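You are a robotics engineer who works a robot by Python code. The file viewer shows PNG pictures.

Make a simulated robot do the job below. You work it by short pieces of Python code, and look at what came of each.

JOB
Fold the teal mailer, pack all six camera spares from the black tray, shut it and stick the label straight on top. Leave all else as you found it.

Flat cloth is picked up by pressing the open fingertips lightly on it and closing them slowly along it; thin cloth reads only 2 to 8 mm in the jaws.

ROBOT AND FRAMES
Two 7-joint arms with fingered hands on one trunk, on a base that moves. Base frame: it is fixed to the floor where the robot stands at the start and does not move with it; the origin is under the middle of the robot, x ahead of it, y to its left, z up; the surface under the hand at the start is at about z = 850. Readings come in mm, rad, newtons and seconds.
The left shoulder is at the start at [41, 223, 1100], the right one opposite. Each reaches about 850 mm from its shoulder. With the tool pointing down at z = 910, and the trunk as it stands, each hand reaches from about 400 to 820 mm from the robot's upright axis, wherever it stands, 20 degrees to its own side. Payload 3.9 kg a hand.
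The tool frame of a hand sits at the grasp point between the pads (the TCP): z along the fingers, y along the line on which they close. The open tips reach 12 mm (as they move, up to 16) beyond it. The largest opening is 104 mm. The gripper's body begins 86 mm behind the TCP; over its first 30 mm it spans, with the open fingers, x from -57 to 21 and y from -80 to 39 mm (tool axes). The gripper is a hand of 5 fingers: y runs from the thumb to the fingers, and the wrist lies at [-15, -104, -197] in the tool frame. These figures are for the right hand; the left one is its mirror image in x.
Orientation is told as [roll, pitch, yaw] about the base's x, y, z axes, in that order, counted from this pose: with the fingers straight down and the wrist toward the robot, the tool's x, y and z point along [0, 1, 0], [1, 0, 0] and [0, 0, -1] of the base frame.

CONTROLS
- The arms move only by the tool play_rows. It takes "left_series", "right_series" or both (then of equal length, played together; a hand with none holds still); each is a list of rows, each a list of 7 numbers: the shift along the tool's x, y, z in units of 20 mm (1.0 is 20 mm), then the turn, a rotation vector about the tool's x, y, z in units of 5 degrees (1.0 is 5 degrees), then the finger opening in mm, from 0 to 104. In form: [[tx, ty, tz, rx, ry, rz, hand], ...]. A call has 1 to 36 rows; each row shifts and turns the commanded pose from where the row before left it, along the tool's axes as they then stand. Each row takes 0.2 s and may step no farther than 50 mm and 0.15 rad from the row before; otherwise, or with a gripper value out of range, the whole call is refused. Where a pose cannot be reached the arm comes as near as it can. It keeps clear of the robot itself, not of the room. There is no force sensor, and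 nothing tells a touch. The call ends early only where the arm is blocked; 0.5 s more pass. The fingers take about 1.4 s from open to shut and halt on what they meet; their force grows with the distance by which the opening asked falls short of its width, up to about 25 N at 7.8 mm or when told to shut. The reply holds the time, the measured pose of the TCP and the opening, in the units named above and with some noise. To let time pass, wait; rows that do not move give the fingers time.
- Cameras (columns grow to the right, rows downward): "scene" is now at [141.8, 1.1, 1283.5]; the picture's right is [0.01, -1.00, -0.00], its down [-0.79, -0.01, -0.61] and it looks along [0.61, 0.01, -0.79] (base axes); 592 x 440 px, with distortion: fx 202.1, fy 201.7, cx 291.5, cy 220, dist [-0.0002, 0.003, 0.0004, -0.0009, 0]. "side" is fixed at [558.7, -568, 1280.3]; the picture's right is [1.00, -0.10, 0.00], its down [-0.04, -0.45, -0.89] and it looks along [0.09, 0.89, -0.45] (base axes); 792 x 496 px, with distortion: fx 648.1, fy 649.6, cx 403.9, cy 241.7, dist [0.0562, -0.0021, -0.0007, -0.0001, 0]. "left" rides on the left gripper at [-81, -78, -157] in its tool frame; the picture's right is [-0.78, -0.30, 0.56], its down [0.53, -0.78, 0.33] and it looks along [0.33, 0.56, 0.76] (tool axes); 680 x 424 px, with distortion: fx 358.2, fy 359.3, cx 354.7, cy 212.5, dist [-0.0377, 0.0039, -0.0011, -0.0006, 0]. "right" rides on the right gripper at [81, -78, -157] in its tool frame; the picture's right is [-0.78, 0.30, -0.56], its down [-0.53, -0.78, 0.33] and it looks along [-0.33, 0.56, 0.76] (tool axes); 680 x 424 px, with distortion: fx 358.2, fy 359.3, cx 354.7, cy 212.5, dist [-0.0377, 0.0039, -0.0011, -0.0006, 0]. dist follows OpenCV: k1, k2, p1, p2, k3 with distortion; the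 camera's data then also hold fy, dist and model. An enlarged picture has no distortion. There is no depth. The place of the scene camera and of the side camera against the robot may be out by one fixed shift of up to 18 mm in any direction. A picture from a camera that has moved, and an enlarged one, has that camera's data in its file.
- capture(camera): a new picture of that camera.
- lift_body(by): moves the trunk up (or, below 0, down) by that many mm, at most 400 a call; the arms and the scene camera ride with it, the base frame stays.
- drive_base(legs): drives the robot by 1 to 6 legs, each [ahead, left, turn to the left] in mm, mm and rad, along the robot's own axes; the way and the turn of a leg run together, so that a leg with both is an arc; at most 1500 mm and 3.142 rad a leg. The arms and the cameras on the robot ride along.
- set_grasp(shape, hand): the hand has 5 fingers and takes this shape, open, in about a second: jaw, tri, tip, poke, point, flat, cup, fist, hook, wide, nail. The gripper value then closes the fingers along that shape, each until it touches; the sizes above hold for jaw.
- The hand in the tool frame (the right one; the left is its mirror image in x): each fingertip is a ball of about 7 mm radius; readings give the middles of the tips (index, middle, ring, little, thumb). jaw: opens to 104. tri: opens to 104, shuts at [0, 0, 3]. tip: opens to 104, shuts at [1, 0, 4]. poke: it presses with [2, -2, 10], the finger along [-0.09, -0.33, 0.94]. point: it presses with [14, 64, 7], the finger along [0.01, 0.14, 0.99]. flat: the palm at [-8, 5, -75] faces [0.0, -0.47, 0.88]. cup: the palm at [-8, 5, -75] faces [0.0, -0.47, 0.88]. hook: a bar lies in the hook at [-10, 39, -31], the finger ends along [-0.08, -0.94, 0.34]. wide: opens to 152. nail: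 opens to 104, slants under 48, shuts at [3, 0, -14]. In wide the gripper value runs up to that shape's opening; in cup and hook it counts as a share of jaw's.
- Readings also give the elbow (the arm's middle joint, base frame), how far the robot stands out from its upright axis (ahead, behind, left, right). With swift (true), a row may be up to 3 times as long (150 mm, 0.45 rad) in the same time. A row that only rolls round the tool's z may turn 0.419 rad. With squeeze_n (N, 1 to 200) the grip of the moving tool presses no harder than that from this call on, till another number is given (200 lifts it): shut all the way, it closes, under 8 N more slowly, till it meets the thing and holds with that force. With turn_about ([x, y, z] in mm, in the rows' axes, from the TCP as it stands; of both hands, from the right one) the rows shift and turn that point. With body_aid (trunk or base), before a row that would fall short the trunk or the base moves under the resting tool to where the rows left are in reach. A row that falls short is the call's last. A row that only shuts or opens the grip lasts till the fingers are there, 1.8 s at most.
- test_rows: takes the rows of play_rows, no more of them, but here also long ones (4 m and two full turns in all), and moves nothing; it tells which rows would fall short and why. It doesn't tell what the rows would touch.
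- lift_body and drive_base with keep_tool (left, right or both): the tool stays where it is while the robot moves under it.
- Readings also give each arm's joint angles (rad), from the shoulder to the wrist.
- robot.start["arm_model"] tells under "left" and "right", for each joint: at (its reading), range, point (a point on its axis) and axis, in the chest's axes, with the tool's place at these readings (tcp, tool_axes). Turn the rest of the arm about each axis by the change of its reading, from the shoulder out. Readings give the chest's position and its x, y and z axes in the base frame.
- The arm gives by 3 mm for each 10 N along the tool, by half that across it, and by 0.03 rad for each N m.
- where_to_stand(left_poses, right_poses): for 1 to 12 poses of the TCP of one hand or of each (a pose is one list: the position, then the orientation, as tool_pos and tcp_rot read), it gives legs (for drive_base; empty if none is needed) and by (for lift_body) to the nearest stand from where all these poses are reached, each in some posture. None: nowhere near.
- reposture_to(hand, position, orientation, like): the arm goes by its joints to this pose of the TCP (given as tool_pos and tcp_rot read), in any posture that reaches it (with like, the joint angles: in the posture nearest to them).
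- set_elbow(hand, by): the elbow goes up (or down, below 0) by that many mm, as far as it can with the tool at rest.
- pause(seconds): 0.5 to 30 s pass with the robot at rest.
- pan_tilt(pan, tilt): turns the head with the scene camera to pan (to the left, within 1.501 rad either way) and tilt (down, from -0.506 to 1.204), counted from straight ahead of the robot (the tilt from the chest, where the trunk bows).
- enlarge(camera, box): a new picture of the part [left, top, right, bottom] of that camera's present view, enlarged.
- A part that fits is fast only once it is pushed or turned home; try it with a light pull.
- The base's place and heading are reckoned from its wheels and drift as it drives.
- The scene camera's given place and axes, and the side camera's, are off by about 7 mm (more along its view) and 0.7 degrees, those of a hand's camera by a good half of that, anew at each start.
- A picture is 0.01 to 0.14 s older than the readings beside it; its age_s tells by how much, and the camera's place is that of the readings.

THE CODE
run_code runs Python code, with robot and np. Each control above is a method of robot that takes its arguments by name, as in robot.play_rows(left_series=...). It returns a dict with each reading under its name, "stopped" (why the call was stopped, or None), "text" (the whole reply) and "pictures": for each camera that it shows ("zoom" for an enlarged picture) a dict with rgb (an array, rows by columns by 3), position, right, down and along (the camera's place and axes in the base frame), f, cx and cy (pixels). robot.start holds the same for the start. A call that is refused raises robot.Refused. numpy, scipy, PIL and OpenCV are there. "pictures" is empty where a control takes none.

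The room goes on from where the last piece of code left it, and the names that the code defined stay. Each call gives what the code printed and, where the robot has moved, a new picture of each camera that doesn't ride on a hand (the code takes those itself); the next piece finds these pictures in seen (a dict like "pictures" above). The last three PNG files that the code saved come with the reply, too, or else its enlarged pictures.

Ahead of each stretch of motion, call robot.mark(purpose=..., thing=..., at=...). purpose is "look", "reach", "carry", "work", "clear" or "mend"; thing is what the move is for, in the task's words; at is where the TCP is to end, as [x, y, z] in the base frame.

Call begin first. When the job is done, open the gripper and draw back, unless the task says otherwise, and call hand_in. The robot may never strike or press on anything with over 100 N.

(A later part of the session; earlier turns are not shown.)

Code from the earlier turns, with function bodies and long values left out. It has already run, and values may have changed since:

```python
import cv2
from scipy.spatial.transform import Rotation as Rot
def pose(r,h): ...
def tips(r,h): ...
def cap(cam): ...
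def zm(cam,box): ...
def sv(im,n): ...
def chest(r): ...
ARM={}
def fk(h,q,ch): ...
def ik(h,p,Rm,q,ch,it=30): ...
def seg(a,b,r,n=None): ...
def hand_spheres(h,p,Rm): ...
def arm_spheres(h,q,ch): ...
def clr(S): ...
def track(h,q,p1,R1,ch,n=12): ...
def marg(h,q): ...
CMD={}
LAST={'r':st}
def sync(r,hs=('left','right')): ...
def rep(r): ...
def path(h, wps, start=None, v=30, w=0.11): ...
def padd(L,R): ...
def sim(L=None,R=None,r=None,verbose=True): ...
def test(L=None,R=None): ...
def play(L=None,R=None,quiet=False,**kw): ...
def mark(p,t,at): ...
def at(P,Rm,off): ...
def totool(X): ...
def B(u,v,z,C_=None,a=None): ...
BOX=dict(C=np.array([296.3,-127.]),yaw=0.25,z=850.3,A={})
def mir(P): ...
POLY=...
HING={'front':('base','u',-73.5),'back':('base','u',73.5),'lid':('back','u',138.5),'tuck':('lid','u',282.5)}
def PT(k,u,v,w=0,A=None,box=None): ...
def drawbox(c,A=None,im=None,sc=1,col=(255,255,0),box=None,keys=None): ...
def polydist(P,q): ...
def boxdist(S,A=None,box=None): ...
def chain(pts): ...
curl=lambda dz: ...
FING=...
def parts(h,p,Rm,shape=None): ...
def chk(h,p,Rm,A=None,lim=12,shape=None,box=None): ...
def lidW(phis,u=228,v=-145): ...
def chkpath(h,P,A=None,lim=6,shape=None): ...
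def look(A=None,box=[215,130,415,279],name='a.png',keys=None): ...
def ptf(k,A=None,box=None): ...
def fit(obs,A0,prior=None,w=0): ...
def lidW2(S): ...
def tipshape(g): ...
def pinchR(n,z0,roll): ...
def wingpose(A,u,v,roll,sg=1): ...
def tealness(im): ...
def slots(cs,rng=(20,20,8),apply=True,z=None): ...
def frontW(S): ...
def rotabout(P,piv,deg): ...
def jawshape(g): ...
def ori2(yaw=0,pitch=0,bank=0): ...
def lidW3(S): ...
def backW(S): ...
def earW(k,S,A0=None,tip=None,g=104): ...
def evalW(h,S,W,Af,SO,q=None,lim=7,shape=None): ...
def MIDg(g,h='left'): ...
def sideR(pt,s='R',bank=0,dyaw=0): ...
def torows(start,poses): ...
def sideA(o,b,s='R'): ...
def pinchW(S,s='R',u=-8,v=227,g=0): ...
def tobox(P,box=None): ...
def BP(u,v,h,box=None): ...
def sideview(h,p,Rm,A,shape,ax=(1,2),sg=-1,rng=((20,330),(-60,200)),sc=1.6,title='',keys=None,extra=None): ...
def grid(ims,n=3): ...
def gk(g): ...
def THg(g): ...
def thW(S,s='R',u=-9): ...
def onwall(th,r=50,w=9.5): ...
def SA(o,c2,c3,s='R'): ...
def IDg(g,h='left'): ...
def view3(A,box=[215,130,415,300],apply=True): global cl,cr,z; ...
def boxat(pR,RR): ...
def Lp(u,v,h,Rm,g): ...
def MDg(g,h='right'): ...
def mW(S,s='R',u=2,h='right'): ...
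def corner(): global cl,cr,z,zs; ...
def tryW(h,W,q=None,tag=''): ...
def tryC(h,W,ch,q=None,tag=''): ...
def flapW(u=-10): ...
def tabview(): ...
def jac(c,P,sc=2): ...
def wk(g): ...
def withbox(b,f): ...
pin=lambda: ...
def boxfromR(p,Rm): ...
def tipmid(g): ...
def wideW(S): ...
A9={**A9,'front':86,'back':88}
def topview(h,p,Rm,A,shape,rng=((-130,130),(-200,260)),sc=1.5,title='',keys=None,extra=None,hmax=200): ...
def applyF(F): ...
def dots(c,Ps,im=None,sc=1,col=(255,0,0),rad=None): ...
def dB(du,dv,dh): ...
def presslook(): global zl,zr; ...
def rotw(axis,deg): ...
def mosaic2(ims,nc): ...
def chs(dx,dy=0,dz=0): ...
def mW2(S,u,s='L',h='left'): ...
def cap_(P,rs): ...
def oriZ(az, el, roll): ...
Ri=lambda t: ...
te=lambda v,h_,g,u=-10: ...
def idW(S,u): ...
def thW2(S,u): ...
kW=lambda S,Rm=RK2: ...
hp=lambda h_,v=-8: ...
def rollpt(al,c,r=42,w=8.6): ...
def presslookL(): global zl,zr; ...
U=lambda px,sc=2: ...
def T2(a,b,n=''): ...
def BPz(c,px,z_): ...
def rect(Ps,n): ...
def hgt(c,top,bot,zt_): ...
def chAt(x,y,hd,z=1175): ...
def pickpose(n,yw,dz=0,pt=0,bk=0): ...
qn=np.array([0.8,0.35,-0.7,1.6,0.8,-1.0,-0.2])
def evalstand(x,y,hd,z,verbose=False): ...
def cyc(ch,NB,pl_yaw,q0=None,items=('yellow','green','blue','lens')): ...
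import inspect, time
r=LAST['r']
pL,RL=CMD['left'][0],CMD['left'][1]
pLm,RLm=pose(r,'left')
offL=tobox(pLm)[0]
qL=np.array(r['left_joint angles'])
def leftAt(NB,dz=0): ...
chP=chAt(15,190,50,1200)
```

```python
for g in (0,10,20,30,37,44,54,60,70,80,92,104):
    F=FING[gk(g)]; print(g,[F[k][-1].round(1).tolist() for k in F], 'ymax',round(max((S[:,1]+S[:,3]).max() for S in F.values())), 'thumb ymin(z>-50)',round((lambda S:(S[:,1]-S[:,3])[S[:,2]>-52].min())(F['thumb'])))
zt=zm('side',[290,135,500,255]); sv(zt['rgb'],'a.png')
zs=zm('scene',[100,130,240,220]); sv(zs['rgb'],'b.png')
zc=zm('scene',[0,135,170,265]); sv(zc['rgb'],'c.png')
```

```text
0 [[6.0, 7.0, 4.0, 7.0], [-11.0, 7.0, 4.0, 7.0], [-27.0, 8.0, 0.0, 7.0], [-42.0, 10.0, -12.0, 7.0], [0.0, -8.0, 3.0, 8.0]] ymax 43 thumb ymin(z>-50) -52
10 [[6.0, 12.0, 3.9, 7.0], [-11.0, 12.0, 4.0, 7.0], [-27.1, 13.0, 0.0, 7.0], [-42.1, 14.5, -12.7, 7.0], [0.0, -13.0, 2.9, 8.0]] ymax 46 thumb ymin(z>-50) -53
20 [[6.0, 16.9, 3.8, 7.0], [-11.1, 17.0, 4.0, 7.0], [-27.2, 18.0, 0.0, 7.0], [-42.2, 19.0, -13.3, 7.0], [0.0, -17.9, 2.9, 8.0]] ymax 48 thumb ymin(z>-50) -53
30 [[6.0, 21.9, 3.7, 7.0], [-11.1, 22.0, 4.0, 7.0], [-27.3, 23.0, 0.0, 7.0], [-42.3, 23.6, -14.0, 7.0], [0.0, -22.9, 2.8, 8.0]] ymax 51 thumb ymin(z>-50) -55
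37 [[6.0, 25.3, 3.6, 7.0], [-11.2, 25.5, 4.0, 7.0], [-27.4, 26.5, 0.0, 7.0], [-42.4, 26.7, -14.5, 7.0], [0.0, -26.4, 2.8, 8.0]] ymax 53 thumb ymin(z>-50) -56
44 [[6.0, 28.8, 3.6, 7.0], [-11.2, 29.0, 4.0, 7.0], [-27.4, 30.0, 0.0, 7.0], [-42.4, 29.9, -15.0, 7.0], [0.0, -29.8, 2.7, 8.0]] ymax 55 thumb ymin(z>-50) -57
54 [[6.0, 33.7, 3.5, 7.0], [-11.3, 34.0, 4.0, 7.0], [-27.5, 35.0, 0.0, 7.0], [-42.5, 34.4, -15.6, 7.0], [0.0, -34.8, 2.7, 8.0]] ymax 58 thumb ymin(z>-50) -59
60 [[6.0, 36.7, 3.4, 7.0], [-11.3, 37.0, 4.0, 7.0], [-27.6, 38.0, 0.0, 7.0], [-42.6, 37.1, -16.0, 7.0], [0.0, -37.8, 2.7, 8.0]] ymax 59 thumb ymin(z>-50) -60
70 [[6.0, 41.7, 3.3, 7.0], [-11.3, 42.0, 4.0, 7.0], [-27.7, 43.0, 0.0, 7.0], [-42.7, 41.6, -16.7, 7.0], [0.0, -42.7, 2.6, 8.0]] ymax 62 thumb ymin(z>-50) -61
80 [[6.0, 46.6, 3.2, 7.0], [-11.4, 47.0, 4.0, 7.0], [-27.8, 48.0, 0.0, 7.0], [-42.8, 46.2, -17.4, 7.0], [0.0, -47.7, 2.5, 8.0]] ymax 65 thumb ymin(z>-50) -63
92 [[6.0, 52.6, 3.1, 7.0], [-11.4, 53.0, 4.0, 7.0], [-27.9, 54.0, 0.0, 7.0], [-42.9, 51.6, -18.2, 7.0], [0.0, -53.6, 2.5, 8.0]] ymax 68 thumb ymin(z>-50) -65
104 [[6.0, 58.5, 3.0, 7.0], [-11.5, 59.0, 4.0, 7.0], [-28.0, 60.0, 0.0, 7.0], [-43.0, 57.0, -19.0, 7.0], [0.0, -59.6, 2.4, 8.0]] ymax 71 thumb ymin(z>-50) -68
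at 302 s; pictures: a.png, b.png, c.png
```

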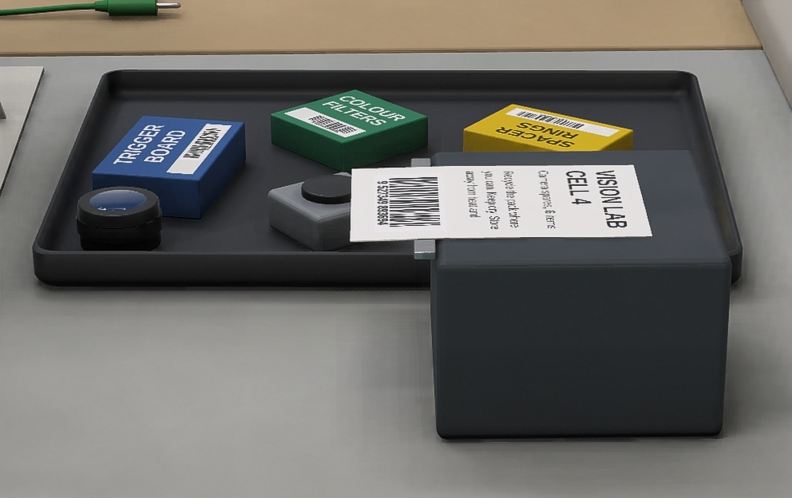

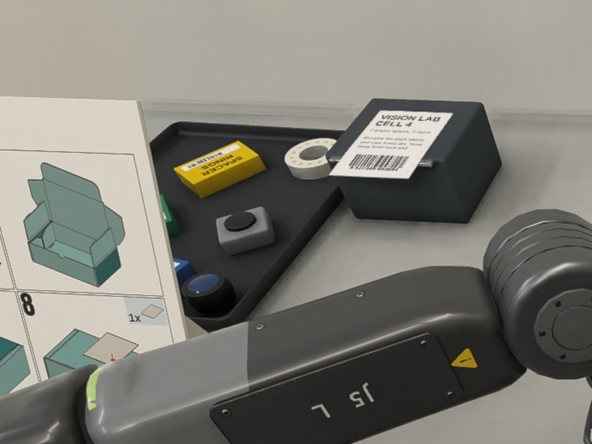

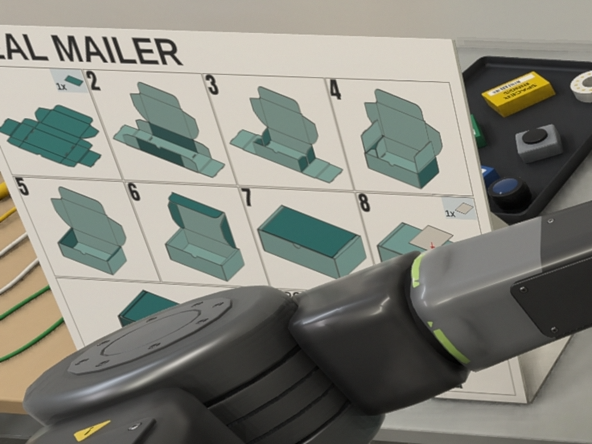

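```python
from scipy.optimize import differential_evolution, minimize
DIM={'green':(54,54,16,0,12),'blue':(80,52,19.6,0,12),'yellow':(45,69,18.5,0,12),'grey':(44,44,22.5,0,12),'ring':(58,58,14,1,10),'lens':(37,37,24,1,17)}  # grip w, len, h, round, tip height
B0={**BOX,'C':np.array([0.,0.]),'yaw':0.}
PAN={k:ptf(k,A9,B0) for k in ('front','back','lid','wL','wR','iL','iR')}
def handS(p,Rm,g):
    F=FING[gk(g)]; S=np.vstack([s[::3] for s in F.values()]+[s[-1:] for s in F.values()])
    Fw=np.c_[p+S[:,:3]@Rm.T,S[:,3]]; H=hand_spheres('right',p,Rm); w=p+Rm@[-15,-104,-197.]
    return Fw,np.vstack([H,[*w,52]])
def pand(S,keys):
    d=999
    for k in keys:
        Rm,t=PAN[k]; q=(S[:,:3]-t)@Rm; d=min(d,(np.hypot(polydist(POLY[k],q[:,:2]),q[:,2])-S[:,3]-1.3).min())
    return d
def sdi(P,n,c,yw,z0):
    a,b,h,rd,_=DIM[n]; d=P[:,:2]-c; y=np.radians(yw); x1=d@[np.cos(y),np.sin(y)]; x2=d@[-np.sin(y),np.cos(y)]
    if rd: e=np.hypot(x1,x2)-a/2
    else:
        qx,qy=np.abs(x1)-a/2,np.abs(x2)-b/2; e=np.hypot(np.maximum(qx,0),np.maximum(qy,0))+np.minimum(np.maximum(qx,qy),0)
    ez=P[:,2]-(z0+h)
    return np.where((e>0)&(ez>0),np.hypot(e,ez),np.maximum(e,ez))
def outl(n,c,yw):
    a,b,h,rd,_=DIM[n]; y=np.radians(yw); Rz=np.array([[np.cos(y),-np.sin(y)],[np.sin(y),np.cos(y)]])
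    if rd: t=np.linspace(0,2*np.pi,16,endpoint=False); Q=np.c_[np.cos(t),np.sin(t)]*a/2
    else:
        K=np.array([[1,1],[-1,1],[-1,-1],[1,-1],[1,1]])*[a/2,b/2]; Q=np.vstack([np.linspace(K[i],K[i+1],4,endpoint=False) for i in range(4)])
    return c+Q@Rz.T
def layout(order,sup,X,det=False):
    placed={}; res=[]
    for n,(u,v,yw) in zip(order,np.reshape(X,(-1,3))):
        c=np.array([u,v]); z0=852.2 if sup.get(n) is None else placed[sup[n]][2]+DIM[sup[n]][2]
        Rm=ori2(yw,0,0); p=at([u,v,z0+DIM[n][4]],Rm,[-3,0,3]); Fw,H=handS(p,Rm,DIM[n][0]+10)
        dw=pand(Fw,('front','back','iL','iR','lid')); dl=pand(H,('lid','wL','wR','front','iR'))-4
        O=outl(n,c,yw); db=min((O[:,0]+60).min()+6,(71-O[:,0]).min(),(95-np.abs(O[:,1])).min()+6)
        di=99;do=99;ds=99
        for m,(cm,ym,zm_) in placed.items():
            di=min(di,(sdi(Fw,m,cm,ym,zm_)-Fw[:,3]).min()+(8 if m==sup.get(n) else 0))
            if m!=sup.get(n) and zm_+DIM[m][2]>z0-2: do=min(do,sdi(np.c_[O,np.zeros(len(O))],m,cm,ym,zm_).min(),sdi(np.c_[outl(m,cm,ym),np.zeros(16)],n,c,yw,z0).min())
        if sup.get(n): ds=-sdi(np.array([[u,v,0]]),sup[n],*placed[sup[n]])[0]-(12 if n!='lens' else 10)
        placed[n]=(c,yw,z0); res.append([dw,dl,db,di,do+2,ds])
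    res=np.array(res)
    if det:
        for n,x,q in zip(order,np.reshape(X,(-1,3)),res): print(' ',n,x.round(0),'on',sup.get(n),'wall,lid,area,fing,item,sup',q.round(0))
    return res
def optl(order,sup,X0):
    f=lambda X:np.log(np.exp(-np.clip(layout(order,sup,X),-30,40)/1.5).sum())*1.5
    s=minimize(f,np.ravel(X0),method='L-BFGS-B',bounds=[(-50,30),(-70,70),(50,100)]*len(order),options=dict(maxiter=40,eps=0.2))
    print(order,round(-s.fun,1)); layout(order,sup,s.x,True); return s.x
t0=time.time()
XA=optl(['green','blue','yellow','ring','grey','lens'],{'ring':'green','grey':'blue','lens':'yellow'},[[-25,-35,80],[-30,35,90],[15,45,90],[-25,-35,80],[-30,35,80],[10,45,80]])
print(time.time()-t0)
XB=optl(['green','blue','yellow','grey','ring','lens'],{'ring':'yellow','yellow':'blue','grey':'green'},[[5,50,90],[-30,-25,80],[-20,-25,80],[5,50,90],[-20,-25,80],[-42,50,90]])
XC=optl(['green','blue','yellow','grey','lens','ring'],{'ring':'grey','yellow':'blue','lens':'green'},[[15,50,90],[-30,-25,80],[-20,-25,80],[-40,55,90],[15,50,90],[-30,55,90]])
print(time.time()-t0)
```

```text
['green', 'blue', 'yellow', 'ring', 'grey', 'lens'] -11.5
  green [-25. -37.  81.] on None wall,lid,area,fing,item,sup [  9.  33.  10.  99. 101.  99.]
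  blue [-39.  36.  90.] on None wall,lid,area,fing,item,sup [  3.  20.   1. -11.   4.  99.]
  yellow [20. 32. 90.] on None wall,lid,area,fing,item,sup [ 7.  1. 17.  7.  1. 99.]
  ring [-24. -36.  79.] on green wall,lid,area,fing,item,sup [13. 43. 14. -1.  5. 14.]
  grey [-38.  36.  83.] on blue wall,lid,area,fing,item,sup [16. 37.  4.  6.  2. 13.]
  lens [10. 42. 80.] on yellow wall,lid,area,fing,item,sup [14. 11. 41. 12.  8.  3.]
70.87380385398865
['green', 'blue', 'yellow', 'grey', 'ring', 'lens'] 2.5
  green [11. 45. 70.] on None wall,lid,area,fing,item,sup [  6.   8.  22.  99. 101.  99.]
  blue [-18. -43.  62.] on None wall,lid,area,fing,item,sup [ 6. 34.  6.  6. 24. 99.]
  yellow [-19. -36.  82.] on blue wall,lid,area,fing,item,sup [ 16.  39.  10.  12. 101.  10.]
  grey [12. 39. 89.] on green wall,lid,area,fing,item,sup [11. 10. 37.  8. 19. 10.]
  ring [-20. -37.  82.] on yellow wall,lid,area,fing,item,sup [16. 42. 18. 10. 29.  9.]
  lens [-43.  43.  92.] on None wall,lid,area,fing,item,sup [ 6. 21.  5.  6.  7. 99.]
['green', 'blue', 'yellow', 'grey', 'lens', 'ring'] -1.2
  green [16. 43. 85.] on None wall,lid,area,fing,item,sup [  4.   3.  25.  99. 101.  99.]
  blue [-31. -41.  81.] on None wall,lid,area,fing,item,sup [ 1. 28.  3.  2. 23. 99.]
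  yellow [-24. -40.  86.] on blue wall,lid,area,fing,item,sup [ 12.  37.   7.  12. 101.   7.]
  grey [-34.  47.  85.] on None wall,lid,area,fing,item,sup [ 2. 25.  8.  1.  4. 99.]
  lens [18. 46. 90.] on green wall,lid,area,fing,item,sup [ 7.  5. 35. 17. 13. 13.]
  ring [-32.  41.  87.] on grey wall,lid,area,fing,item,sup [ 6. 41.  5.  5.  5.  4.]
167.71108555793762
at 302 s; pictures: none, as the robot has not moved
```

```python
LAY={'green':(11,45,72,None),'blue':(-18,-41,64,None),'yellow':(-19,-36,80,'blue'),'grey':(11,42,80,'green'),'ring':(-20,-37,80,'yellow'),'lens':(-42,43,90,None)}
PY={'yellow':(50,0),'green':(37.5,0),'blue':(73.7,8),'lens':(125,0),'grey':(124.5,0),'ring':(35,0)}
def z0of(n): 
    s=LAY[n][3]; return 852.2 if s is None else z0of(s)+DIM[s][2]
def cyc2(ch,NB,order=('green','blue','yellow','grey','ring','lens'),det=False):
    q,e=ik('right',np.array([560,200,960.]),ori2(50,0,0),qn,ch,60); out=[]
    for n in order:
        yw,bk=PY[n]; pk=pickpose(n,yw,0,0,bk); up=pickpose(n,yw,40,0,bk); u,v,ry,_=LAY[n]; py=NB['yaw']+ry
        via=(np.array([590,260,965.]),ori2((yw+py)/2,0,bk)); Rp_=ori2(py,0,bk); hh=z0of(n)-850.8+DIM[n][4]+3
        W=[via,up,pk,up,via,(BP(-15,120,105,NB),Rp_),(BP(u,v,95,NB),Rp_),(BP(u,v,hh,NB),Rp_),(BP(u,v,95,NB),Rp_),(BP(-15,120,105,NB),Rp_)]
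        mm=(9,);mc=999;me=0
        for i,(p,Rm) in enumerate(W):
            q,e,wc=track('right',q,p,Rm,ch,3); S_=arm_spheres('right',q,ch); m=marg('right',q); mm=min(mm,(round(float(m.min()),2),int(m.argmin()),i)); mc=min(mc,wc); me=max(me,e)
        out.append((n,mm,mc,round(me)))
    return out
for C,yw in [((450,-100),-20),((450,-90),-10),((470,-90),-20),((490,-95),-20),((430,-90),-20)]:
    NB={**BOX,'C':np.array(C,float),'yaw':yw}
    print(C,yw,cyc2(chP,NB))
    for ax in [(-100,-100,-15),(-85,-60,-15),(-100,-100,-5)]:
        ch=chAt(ax[0],ax[1],ax[2],1176); p1,R1=leftAt(NB,0)
        Rz=Rot.from_euler('z',ax[2],degrees=True).as_matrix()
        ch0=chest(r); p0=ch[0]+Rz@(pLm-ch0[0]); q,e=ik('left',p0,Rz@RL,qL,ch)
        q,e,wc0=track('left',q,p1,R1,ch,8); c1=clr(arm_spheres('left',q,ch))[0]; m1=marg('left',q).min()
        q,e2,wc1=track('left',q,p1+[0,0,70],R1,ch,4)
        pk=np.array([ax[0],ax[1],0])+Rz@[300,230,1000]
        q,e3,wc2=track('left',q,pk,ori2(ax[2]-30,0,0),ch,12)
        print('    ',ax,'leg',round(np.hypot(ax[0]-231,ax[1]+203)),'err',round(e),round(e2),round(e3),'m',round(m1,2),'card carry',wc0,'at',c1,'up',wc1,'retreat',wc2,q.round(2))
```

```text
(450, -100) -20 [('green', (0.12, 3, 5), 50, 0), ('blue', (0.01, 1, 6), 23, 41), ('yellow', (0.01, 1, 1), 75, 152), ('grey', (0.01, 1, 1), 130, 95), ('ring', (0.01, 1, 1), 64, 91), ('lens', (0.01, 1, 2), 70, 27)]
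     (-100, -100, -15) leg 347 err 0 0 50 m 0.61 card carry 50 at 50 up 50 retreat 45 [ 0.35  0.42  0.27  2.5  -2.14  2.    2.99]
     (-85, -60, -15) leg 347 err 0 0 50 m 0.66 card carry 25 at 25 up 25 retreat 21 [ 0.35  0.42  0.27  2.5  -2.14  2.    2.99]
     (-100, -100, -5) leg 347 err 0 0 51 m 0.54 card carry 74 at 78 up 77 retreat 61 [ 0.35  0.42  0.27  2.5  -2.14  2.    2.99]
(450, -90) -10 [('green', (0.09, 3, 5), 50, 0), ('blue', (0.01, 1, 1), 32, 66), ('yellow', (0.01, 1, 1), 83, 152), ('grey', (0.01, 1, 1), 137, 95), ('ring', (0.01, 1, 1), 71, 91), ('lens', (0.01, 1, 2), 70, 27)]
     (-100, -100, -15) leg 347 err 0 0 50 m 0.74 card carry 33 at 33 up 34 retreat 45 [ 0.35  0.42  0.27  2.5  -2.14  2.    2.99]
     (-85, -60, -15) leg 347 err 0 0 50 m 0.78 card carry 10 at 10 up 11 retreat 21 [ 0.35  0.42  0.27  2.5  -2.14  2.    2.99]
     (-100, -100, -5) leg 347 err 0 0 109 m 0.67 card carry 53 at 53 up 54 retreat 60 [ 2.84  1.81 -2.56  2.5  -1.73  1.2   2.99]
(470, -90) -20 [('green', (0.16, 3, 5), 50, 0), ('blue', (0.2, 3, 5), 23, 0), ('yellow', (0.01, 1, 1), 75, 152), ('grey', (0.01, 1, 1), 130, 95), ('ring', (0.01, 1, 1), 64, 91), ('lens', (0.01, 1, 2), 70, 27)]
     (-100, -100, -15) leg 347 err 0 0 109 m 0.57 card carry 53 at 53 up 53 retreat 41 [ 2.84  1.81 -2.56  2.5  -1.73  1.2   2.99]
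     (-85, -60, -15) leg 347 err 0 0 50 m 0.62 card carry 27 at 27 up 27 retreat 16 [ 0.35  0.42  0.27  2.5  -2.14  2.    2.99]
     (-100, -100, -5) leg 347 err 0 0 51 m 0.5 card carry 74 at 87 up 84 retreat 57 [ 0.35  0.42  0.27  2.5  -2.14  2.    2.99]
(490, -95) -20 [('green', (0.23, 3, 5), 50, 0), ('blue', (0.01, 1, 6), 23, 13), ('yellow', (0.01, 1, 1), 75, 152), ('grey', (0.01, 1, 1), 130, 95), ('ring', (0.01, 1, 1), 64, 91), ('lens', (0.01, 1, 2), 70, 27)]
     (-100, -100, -15) leg 347 err 0 0 109 m 0.54 card carry 67 at 70 up 67 retreat 42 [ 2.84  1.81 -2.56  2.5  -1.73  1.2   2.99]
     (-85, -60, -15) leg 347 err 0 0 50 m 0.59 card carry 37 at 40 up 40 retreat 16 [ 0.35  0.42  0.27  2.5  -2.14  2.    2.99]
     (-100, -100, -5) leg 347 err 0 0 51 m 0.3 card carry 80 at 122 up 109 retreat 57 [ 0.35  0.42  0.27  2.5  -2.14  2.    2.99]
(430, -90) -20 [('green', (0.04, 3, 5), 50, 0), ('blue', (0.01, 1, 1), 32, 66), ('yellow', (0.01, 1, 1), 75, 152), ('grey', (0.01, 1, 1), 130, 95), ('ring', (0.01, 1, 1), 64, 91), ('lens', (0.01, 1, 2), 70, 27)]
     (-100, -100, -15) leg 347 err 0 0 50 m 0.64 card carry 39 at 39 up 40 retreat 43 [ 0.35  0.42  0.27  2.5  -2.14  2.    2.99]
     (-85, -60, -15) leg 347 err 0 0 50 m 0.68 card carry 15 at 15 up 16 retreat 20 [ 0.35  0.42  0.27  2.5  -2.14  2.    2.99]
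     (-100, -100, -5) leg 347 err 0 0 130 m 0.57 card carry 62 at 62 up 62 retreat 60 [ 1.49  1.66 -1.36  2.5  -1.65  0.96  2.99]
at 302 s; pictures: none, as the robot has not moved
```

```python
NB={**BOX,'C':np.array([465.,-95]),'yaw':-18.}
SA_=(-90,-85,0)
def ikn(h,p,Rm,q,ch,qp=None,it=12):
    # IK with a pull toward a comfortable posture in the null space
    rg=ARM[h]['rng']; mid=rg.mean(1); hw=(rg[:,1]-rg[:,0])/2
    q,e=ik(h,p,Rm,q,ch)
    for k in range(it):
        pp,RR,pts,axs=fk(h,q,ch); J=np.r_[np.cross(axs,pp-pts).T/300,axs.T]; nv=np.linalg.svd(J)[2][-1]
        g=-((q-mid)/hw)**5/hw*3-(0.15*(q-qp) if qp is not None else 0)
        q,e=ik(h,p,Rm,q+np.clip(nv@g,-0.12,0.12)*nv,ch,6)
    return q,e
p0,R0_,_=CMD['right']
PRk=(np.array([126.,-470,985]),ori2(35,0,0))
WR=path('right',[(np.array([224.,-94,950]),R0_,0,2),(np.array([245.,-270,985]),ori2(42,-15,2),0),(*PRk,0)],v=40)
WL=[[CMD['left'][0],RL,0]]*3+[[CMD['left'][0]+[0,0,2.3],RL,0]]*(len(WR)-3)
q=sim(WL,WR); test(WL,WR); print(q['right'].round(2))
for i in range(0,len(WR),2): print(i,chk('right',WR[i][0],WR[i][1],A9,12))
# left slide and retreat from the new stand
chA=chAt(*SA_,1176); d=np.array([83.8,15.3,0])
p1,R1=leftAt(NB,0); PLk=(np.array([SA_[0]+350,SA_[1]+130,960.]),ori2(-60,-25,0))
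ql,e=ik('left',pLm+d,RL,qL,chA); ql=tryC('left',[(p1,R1),(p1+[0,0,70],R1),(p1+[-90,10,95],ori2(-90,-10,0)),PLk],chA,ql,'left')
qr,e=ik('right',PRk[0]+d,PRk[1],q['right'],chA); print(ql.round(2),qr.round(2))
def allS(ch,ql,qr):
    out={}
    for h,qq in (('left',ql),('right',qr)):
        p,Rm,_,_=fk(h,qq,ch); out[h]=np.vstack([arm_spheres(h,qq,ch)]+list(parts(h,p,Rm,'j60').values()))
    return out
for x,y,hd in [(-90,-85,a) for a in (0,10,20,30,40,50)]+[(-90+105*t,-85+275*t,50) for t in (.25,.5,.75,1)]:
    S=allS(chAt(x,y,hd,1176),ql,qr)
    print(round(x),round(y),hd,{h:(clr(S[h]),round(min(v[0] for v in boxdist(S[h],A9,NB).values()))) for h in S})
```

```text
sim rows 13 card,wall,table,jointmargin,err {'left': [152.0, 489.0, 78.0, 0.13, 0.0], 'right': [410.0, 524.0, 131.0, 0.19, 0.1]} mutual 45
every row is in reach
left fingertips at the last pose, as now bent (base frame): [[271.0, -70.0, 868.0], [288.0, -67.0, 869.0], [304.0, -64.0, 871.0], [319.0, -60.0, 883.0], [273.0, -51.0, 870.0]]
right fingertips at the last pose, as now bent (base frame): [[125.0, -467.0, 981.0], [128.0, -479.0, 1031.0], [134.0, -494.0, 1039.0], [140.0, -505.0, 1045.0], [119.0, -466.0, 1025.0]]
[-0.39  1.05  0.8   2.29  1.54 -1.48 -0.22]
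0 ['index[23/23]-front 8', 'index[23/23]-eFL 7', 'index[23/23]-oL 8', 'index[23/23]-sL 4', 'index[23/23]-iL 4']
2 []
4 []
6 []
8 []
10 []
12 []
left 0/0.53(5)/c63/t81 0/0.45(5)/c82/t150 0/0.77(6)/c49/t170 0/0.04(6)/c58/t167
[ 0.38  1.19 -0.53  2.37 -1.78  0.65  2.96] [-0.39  1.04  0.81  2.29  1.54 -1.48 -0.22]
-90 -85 0 {'left': ((132, 515, 84), 123), 'right': ((702, 528, 999), 273)}
-90 -85 10 {'left': ((158, 548, 84), 164), 'right': ((663, 471, 999), 190)}
-90 -85 20 {'left': ((151, 592, 115), 222), 'right': ((590, 428, 999), 113)}
-90 -85 30 {'left': ((139, 645, 999), 286), 'right': ((512, 398, 124), 59)}
-90 -85 40 {'left': ((164, 703, 999), 350), 'right': ((429, 376, 124), 59)}
-90 -85 50 {'left': ((209, 768, 999), 415), 'right': ((344, 353, 124), 57)}
-64 -16 50 {'left': ((186, 746, 999), 434), 'right': ((280, 331, 124), 58)}
-38 52 50 {'left': ((168, 724, 999), 465), 'right': ((221, 309, 110), 57)}
-11 121 50 {'left': ((150, 702, 999), 504), 'right': ((171, 288, 110), 50)}
15 190 50 {'left': ((131, 680, 999), 550), 'right': ((130, 266, 110), 46)}
at 302 s; pictures: scene, side
```

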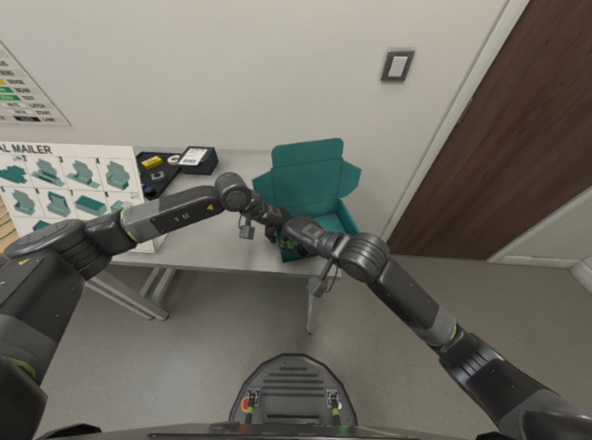

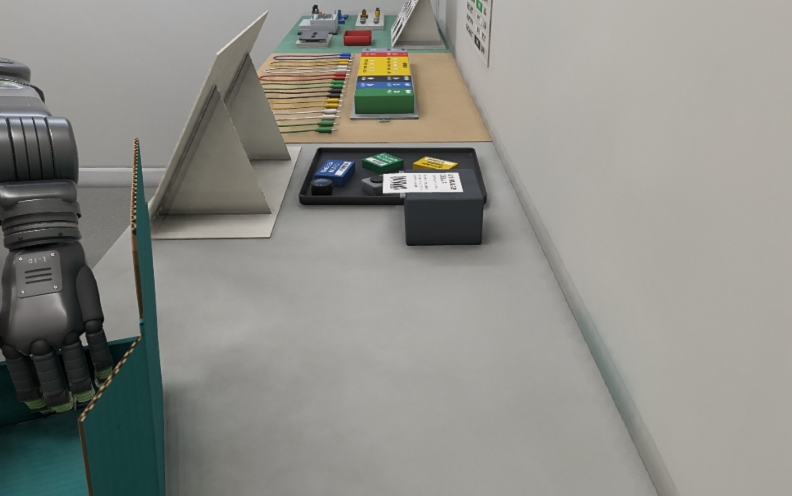

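```python
mark('clear','teal mailer, left side wall',PRk[0])
r=play(WL,WR)
z=zm('scene',[195,130,395,300]); sv(drawbox(z,A9,sc=2),'a.png')
cl=cap('left'); sv(drawbox(cl,A9,sc=2),'b.png')
print(tobox(tips(r,'left')).round(1))
```

```text
t 305.7 stopped None
  left [276.8 -61.2 873.1] err [ 1.  -2.1  0.8] [-0.2 -0.  -0. ] g 11.4 q [1.22, 0.6, -1.35, 1.74, -1.74, 1.05, 2.88] clr (152, 489, 82)
  right [ 124.5 -470.4  983.9] err [-1.5 -0.4 -1.1] [ 0.2  0.  -0.2] g 0.0 q [-0.31, 1.0, 0.78, 2.3, 1.52, -1.56, -0.22] clr (759, 623, 999)
[[-21.3 100.9  20. ]
 [ -3.  101.3  21.2]
 [ 12.2 100.   23.3]
 [ 27.4  98.6  34.7]
 [-15.2 120.5  20.6]]
at 306 s; pictures: scene, side, a.png, b.png
```

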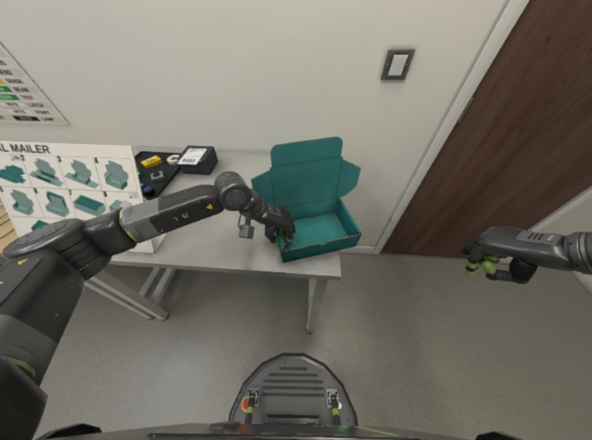

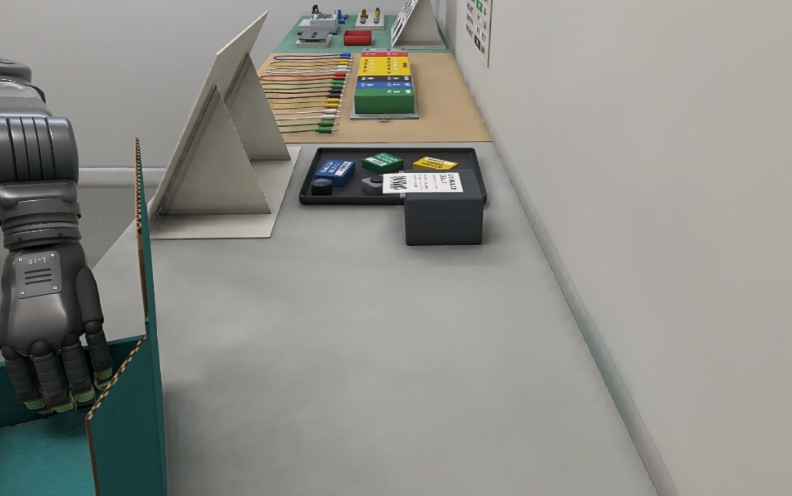

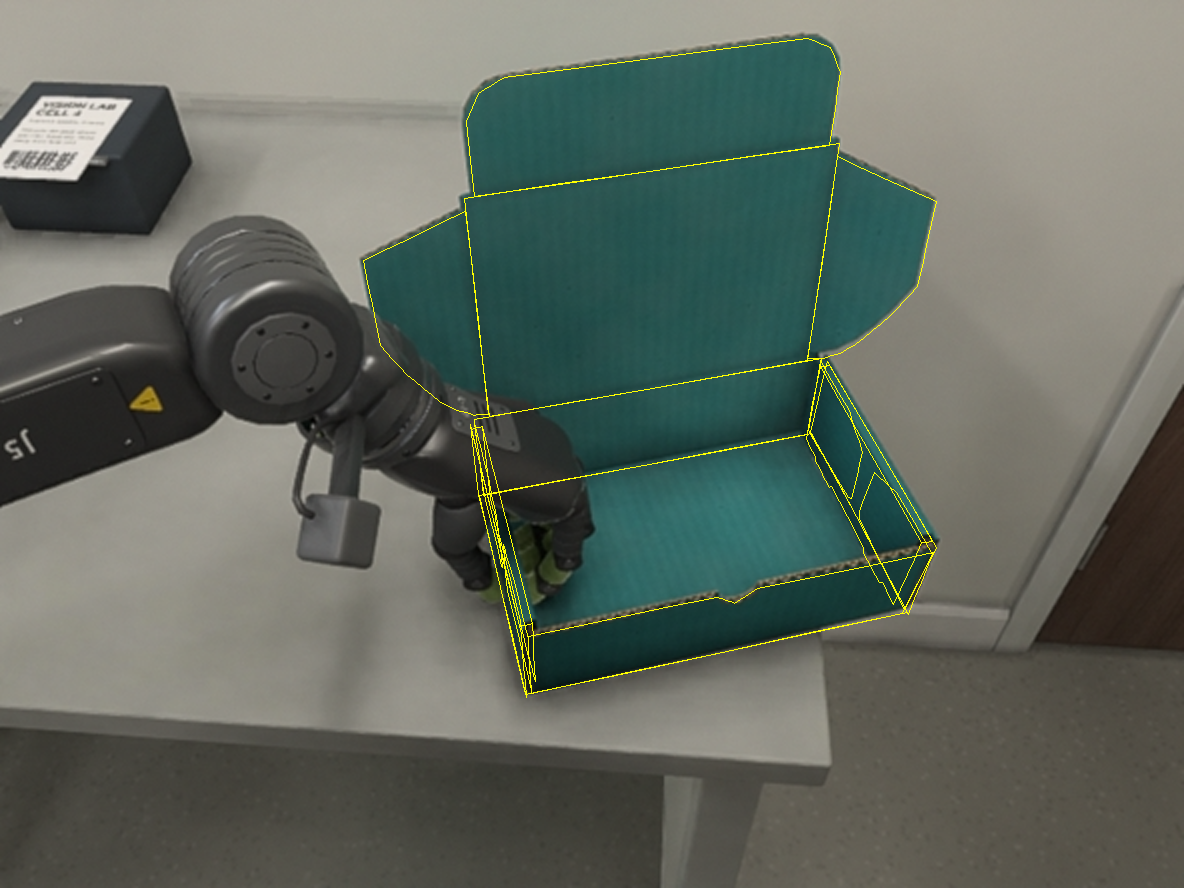

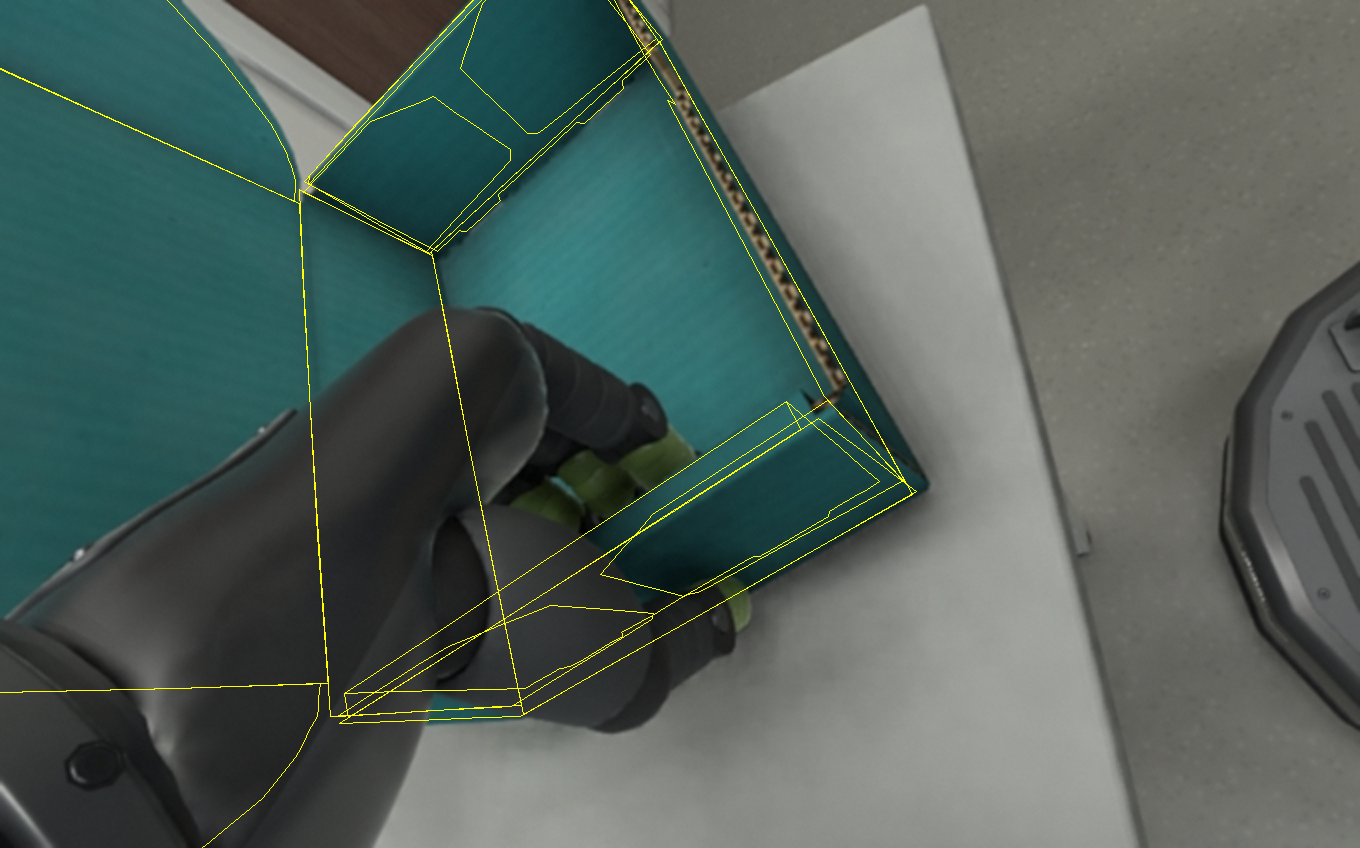

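```python
pb,Rb=pose(r,'left'); offL=tobox(pb)[0]; RLb=Rb.copy(); yawb=BOX['yaw']
mark('carry','teal mailer',pb+[84,15,0])
r=robot.drive_base(legs=[[84,15,0.0]]); LAST['r']=r
print(r['robot x, y, heading'],r['stopped'])
sync(r); rep(r)
pa,Ra=pose(r,'left'); dy=np.degrees(Rot.from_matrix(Ra@Rb.T).as_rotvec()[2])
BOX['yaw']=yawb+dy; BOX['C']=BOX['C']+(pa-BP(*offL))[:2]; print(BOX,pa-pb)
NB={**BOX,'C':np.array([465.,-95]),'yaw':-18.}
p1=BP(*offL,NB); p1[2]=pa[2]; R1=Rot.from_euler('z',NB['yaw']-BOX['yaw'],degrees=True).as_matrix()@Ra
WL=path('left',[(p1,R1,0)],v=20,w=0.06); sim(WL); test(WL); print(p1,len(WL))
z=zm('scene',[195,130,395,300]); sv(drawbox(z,A9,sc=2),'a.png')
```

```text
[-86.6, -87.6, -0.002] None
t 307.5 stopped None
  left [360.8 -47.  873.1] err [0. 0. 0.] [0. 0. 0.] g 10.0 q [1.22, 0.6, -1.35, 1.74, -1.74, 1.05, 2.88] clr (82, 407, 83)
  right [ 208.6 -456.   984.3] err [0. 0. 0.] [0. 0. 0.] g 0.0 q [-0.31, 0.99, 0.78, 2.3, 1.52, -1.56, -0.22] clr (703, 541, 999)
{'C': array([ 401.897, -150.141]), 'yaw': np.float64(14.24270422048692), 'z': 850.8, 'A': {'wR': 30.7, 'back': 64, 'lid': 0.1, 'front': 74, 'eBR': 67, 'eFR': 67}} [84.  14.2  0. ]
sim rows 10 card,wall,table,jointmargin,err {'left': [63.0, 254.0, 81.0, 0.22, 0.0], 'right': [703.0, 541.0, 999.0, 0.22, 0.0]} mutual 336
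every row is in reach
left fingertips at the last pose, as now bent (base frame): [[478.0, 8.0, 869.0], [494.0, 5.0, 872.0], [508.0, -1.0, 874.0], [522.0, -7.0, 885.0], [487.0, 25.0, 871.0]]
[485.267  14.162 873.1  ] 10
at 308 s; pictures: scene, side, a.png
```

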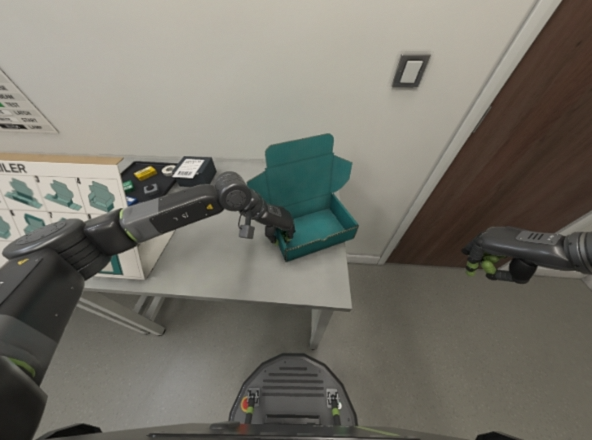

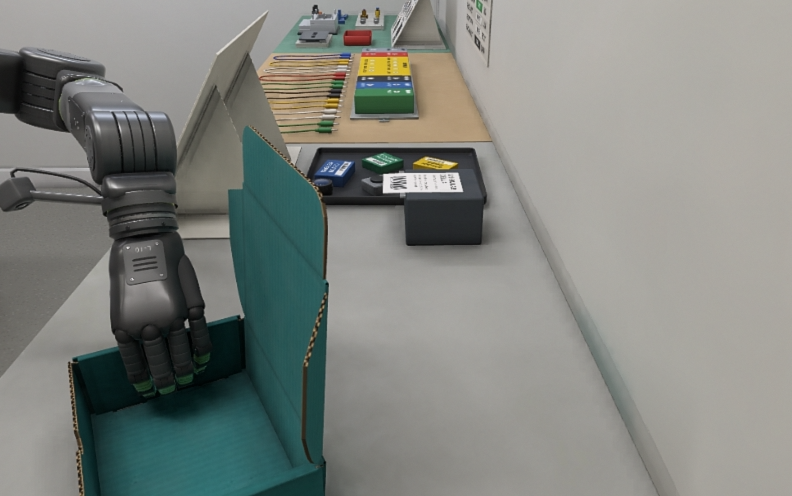

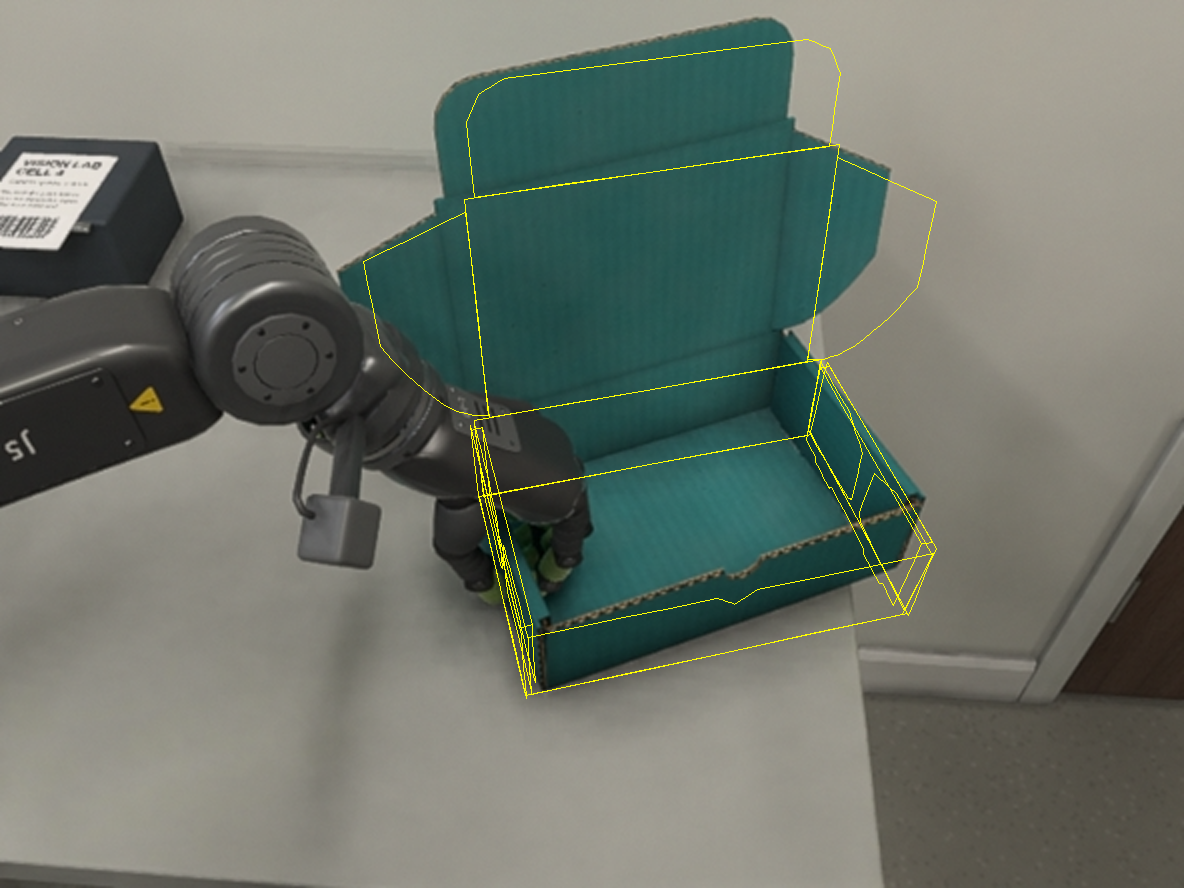

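```python
print(HING)
zs=zm('side',[60,300,280,450]); sv(cv2.resize(zs['rgb'],None,fx=2,fy=2,interpolation=cv2.INTER_CUBIC),'b.png')
print(r['left_fingertips'])
F=fit([(z,2,[('lid',282.5,101.3,434,201),('lid',282.5,-101.3,794,118),('wL',256,156.5,339,272),('base',73.5,-105,770,409),('front',-138.5,-113,925,497),('front',-138.5,113,532,628),('base',-73.5,113.3,533,692)])],{**A9,'dx':0,'dy':0,'dyaw':5},prior={**{k:1 for k in A9},'lid':5,'dx':100,'dy':100,'dyaw':100})
sv(drawbox(z,F,sc=2),'a.png')
```

```text
{'front': ('base', 'u', -73.5), 'back': ('base', 'u', 73.5), 'lid': ('back', 'u', 138.5), 'tuck': ('lid', 'u', 282.5), 'eBL': ('back', 'v', 110.3), 'eFL': ('front', 'v', 110.3), 'oL': ('base', 'v', 113.3), 'sL': ('oL', 'v', 177.7), 'iL': ('sL', 'v', 184.3), 'wL': ('lid', 'v', 101.3), 'eBR': ('back', 'v', -110.3), 'eFR': ('front', 'v', -110.3), 'oR': ('base', 'v', -113.3), 'sR': ('oR', 'v', -177.7), 'iR': ('sR', 'v', -184.3), 'wR': ('lid', 'v', -101.3)}
[[-5.4, 10.2, 2.9], [11.7, 8.1, -0.9], [26.5, 8.8, -2.5], [41.8, 10.7, -13.1], [-1.7, -9.5, 2.6]]
{'back': 86.1, 'lid': -1.5, 'front': 87.1, 'oR': 90.0, 'sR': 84.0, 'iR': 96.0, 'eBR': 90.0, 'eFR': 90.0, 'eFL': 90.0, 'eBL': 90.0, 'oL': 90.0, 'sL': 84.0, 'iL': 96.0, 'dx': 15.1, 'dy': 7.1, 'dyaw': 7.1} rms 1.82 max 4.0
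at 308 s; pictures: b.png, a.png
```

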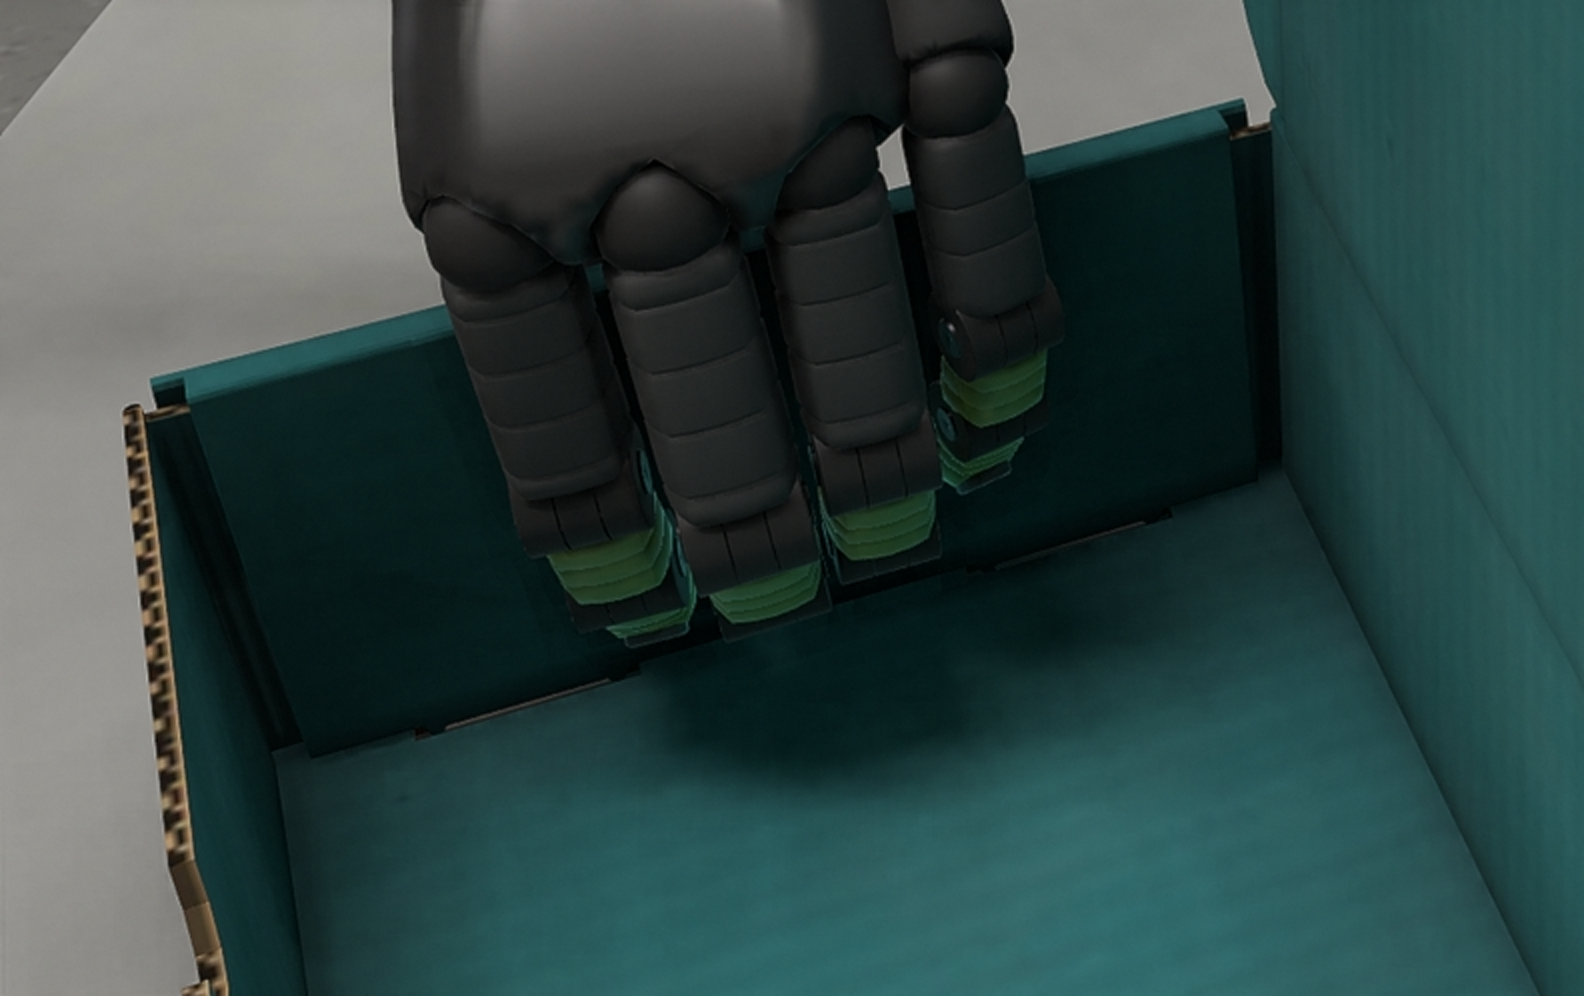

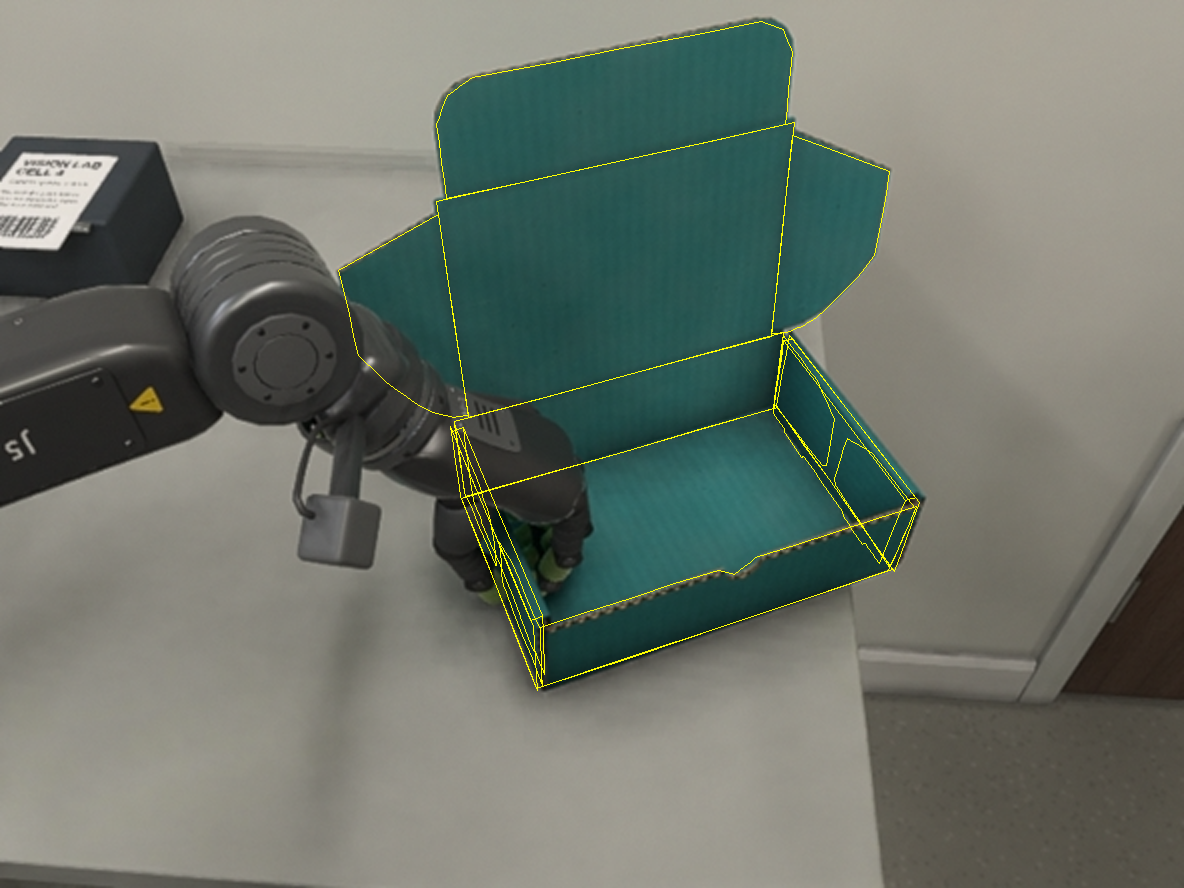

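```python
A9=applyF(F); offL=tobox(pa)[0]; print(offL,BOX)
NB={**BOX,'C':np.array([460.,-95]),'yaw':-17.}
p1=BP(*offL,NB); p1[2]=pa[2]+0.3; R1=Rot.from_euler('z',NB['yaw']-BOX['yaw'],degrees=True).as_matrix()@Ra
WL=path('left',[(p1,R1,0)],v=20,w=0.06); q=sim(WL); print(q['left'].round(2),p1)
(L_,_),n=padd(WL,None); t=robot.test_rows(left_series=torows(CMD['left'],WL))['text']; print(t[:200])
if t.startswith('every row'):
    mark('carry','teal mailer',p1); r=play(WL)
    BOX.update(C=NB['C'].copy(),yaw=NB['yaw'])
    z=zm('scene',[230,130,410,270]); sv(drawbox(z,A9,sc=2),'a.png'); sd=cap('side'); sv(drawbox(sd,A9,sc=2),'b.png')
```

```text
[-17.389 109.907  22.3  ] {'C': array([ 416.997, -143.041]), 'yaw': np.float64(21.34270422048692), 'z': 850.8, 'A': {'wR': 30.7, 'back': 64, 'lid': 0.1, 'front': 74, 'eBR': 67, 'eFR': 67}}
sim rows 12 card,wall,table,jointmargin,err {'left': [64.0, 255.0, 81.0, 0.21, 0.0], 'right': [703.0, 541.0, 999.0, 0.22, 0.0]} mutual 336
[ 1.35  0.26 -1.28  0.73 -1.32  1.53  1.56] [475.504  15.189 873.4  ]
every row is in reach
left fingertips at the last pose, as now bent (base frame): [[468.0, 9.0, 869.0], [483.0, 5.0, 872.0], [496.0, -3.0, 874.0], [509.0, -10.0, 885.0], [478.0, 25.0, 871.0]]
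t 310.3 stopped None
  left [475.4  14.1 873.8] err [-0.1 -1.1  0.4] [-0.5  0.4  0.3] g 9.2 q [1.34, 0.27, -1.27, 0.74, -1.32, 1.53, 1.57] clr (81, 255, 82)
  right [ 210.1 -455.5  983.6] err [ 1.5  0.5 -0.7] [0. 0. 0.] g 0.0 q [-0.31, 1.0, 0.78, 2.3, 1.52, -1.56, -0.22] clr (702, 539, 999)
at 310 s; pictures: scene, side, a.png, b.png
```

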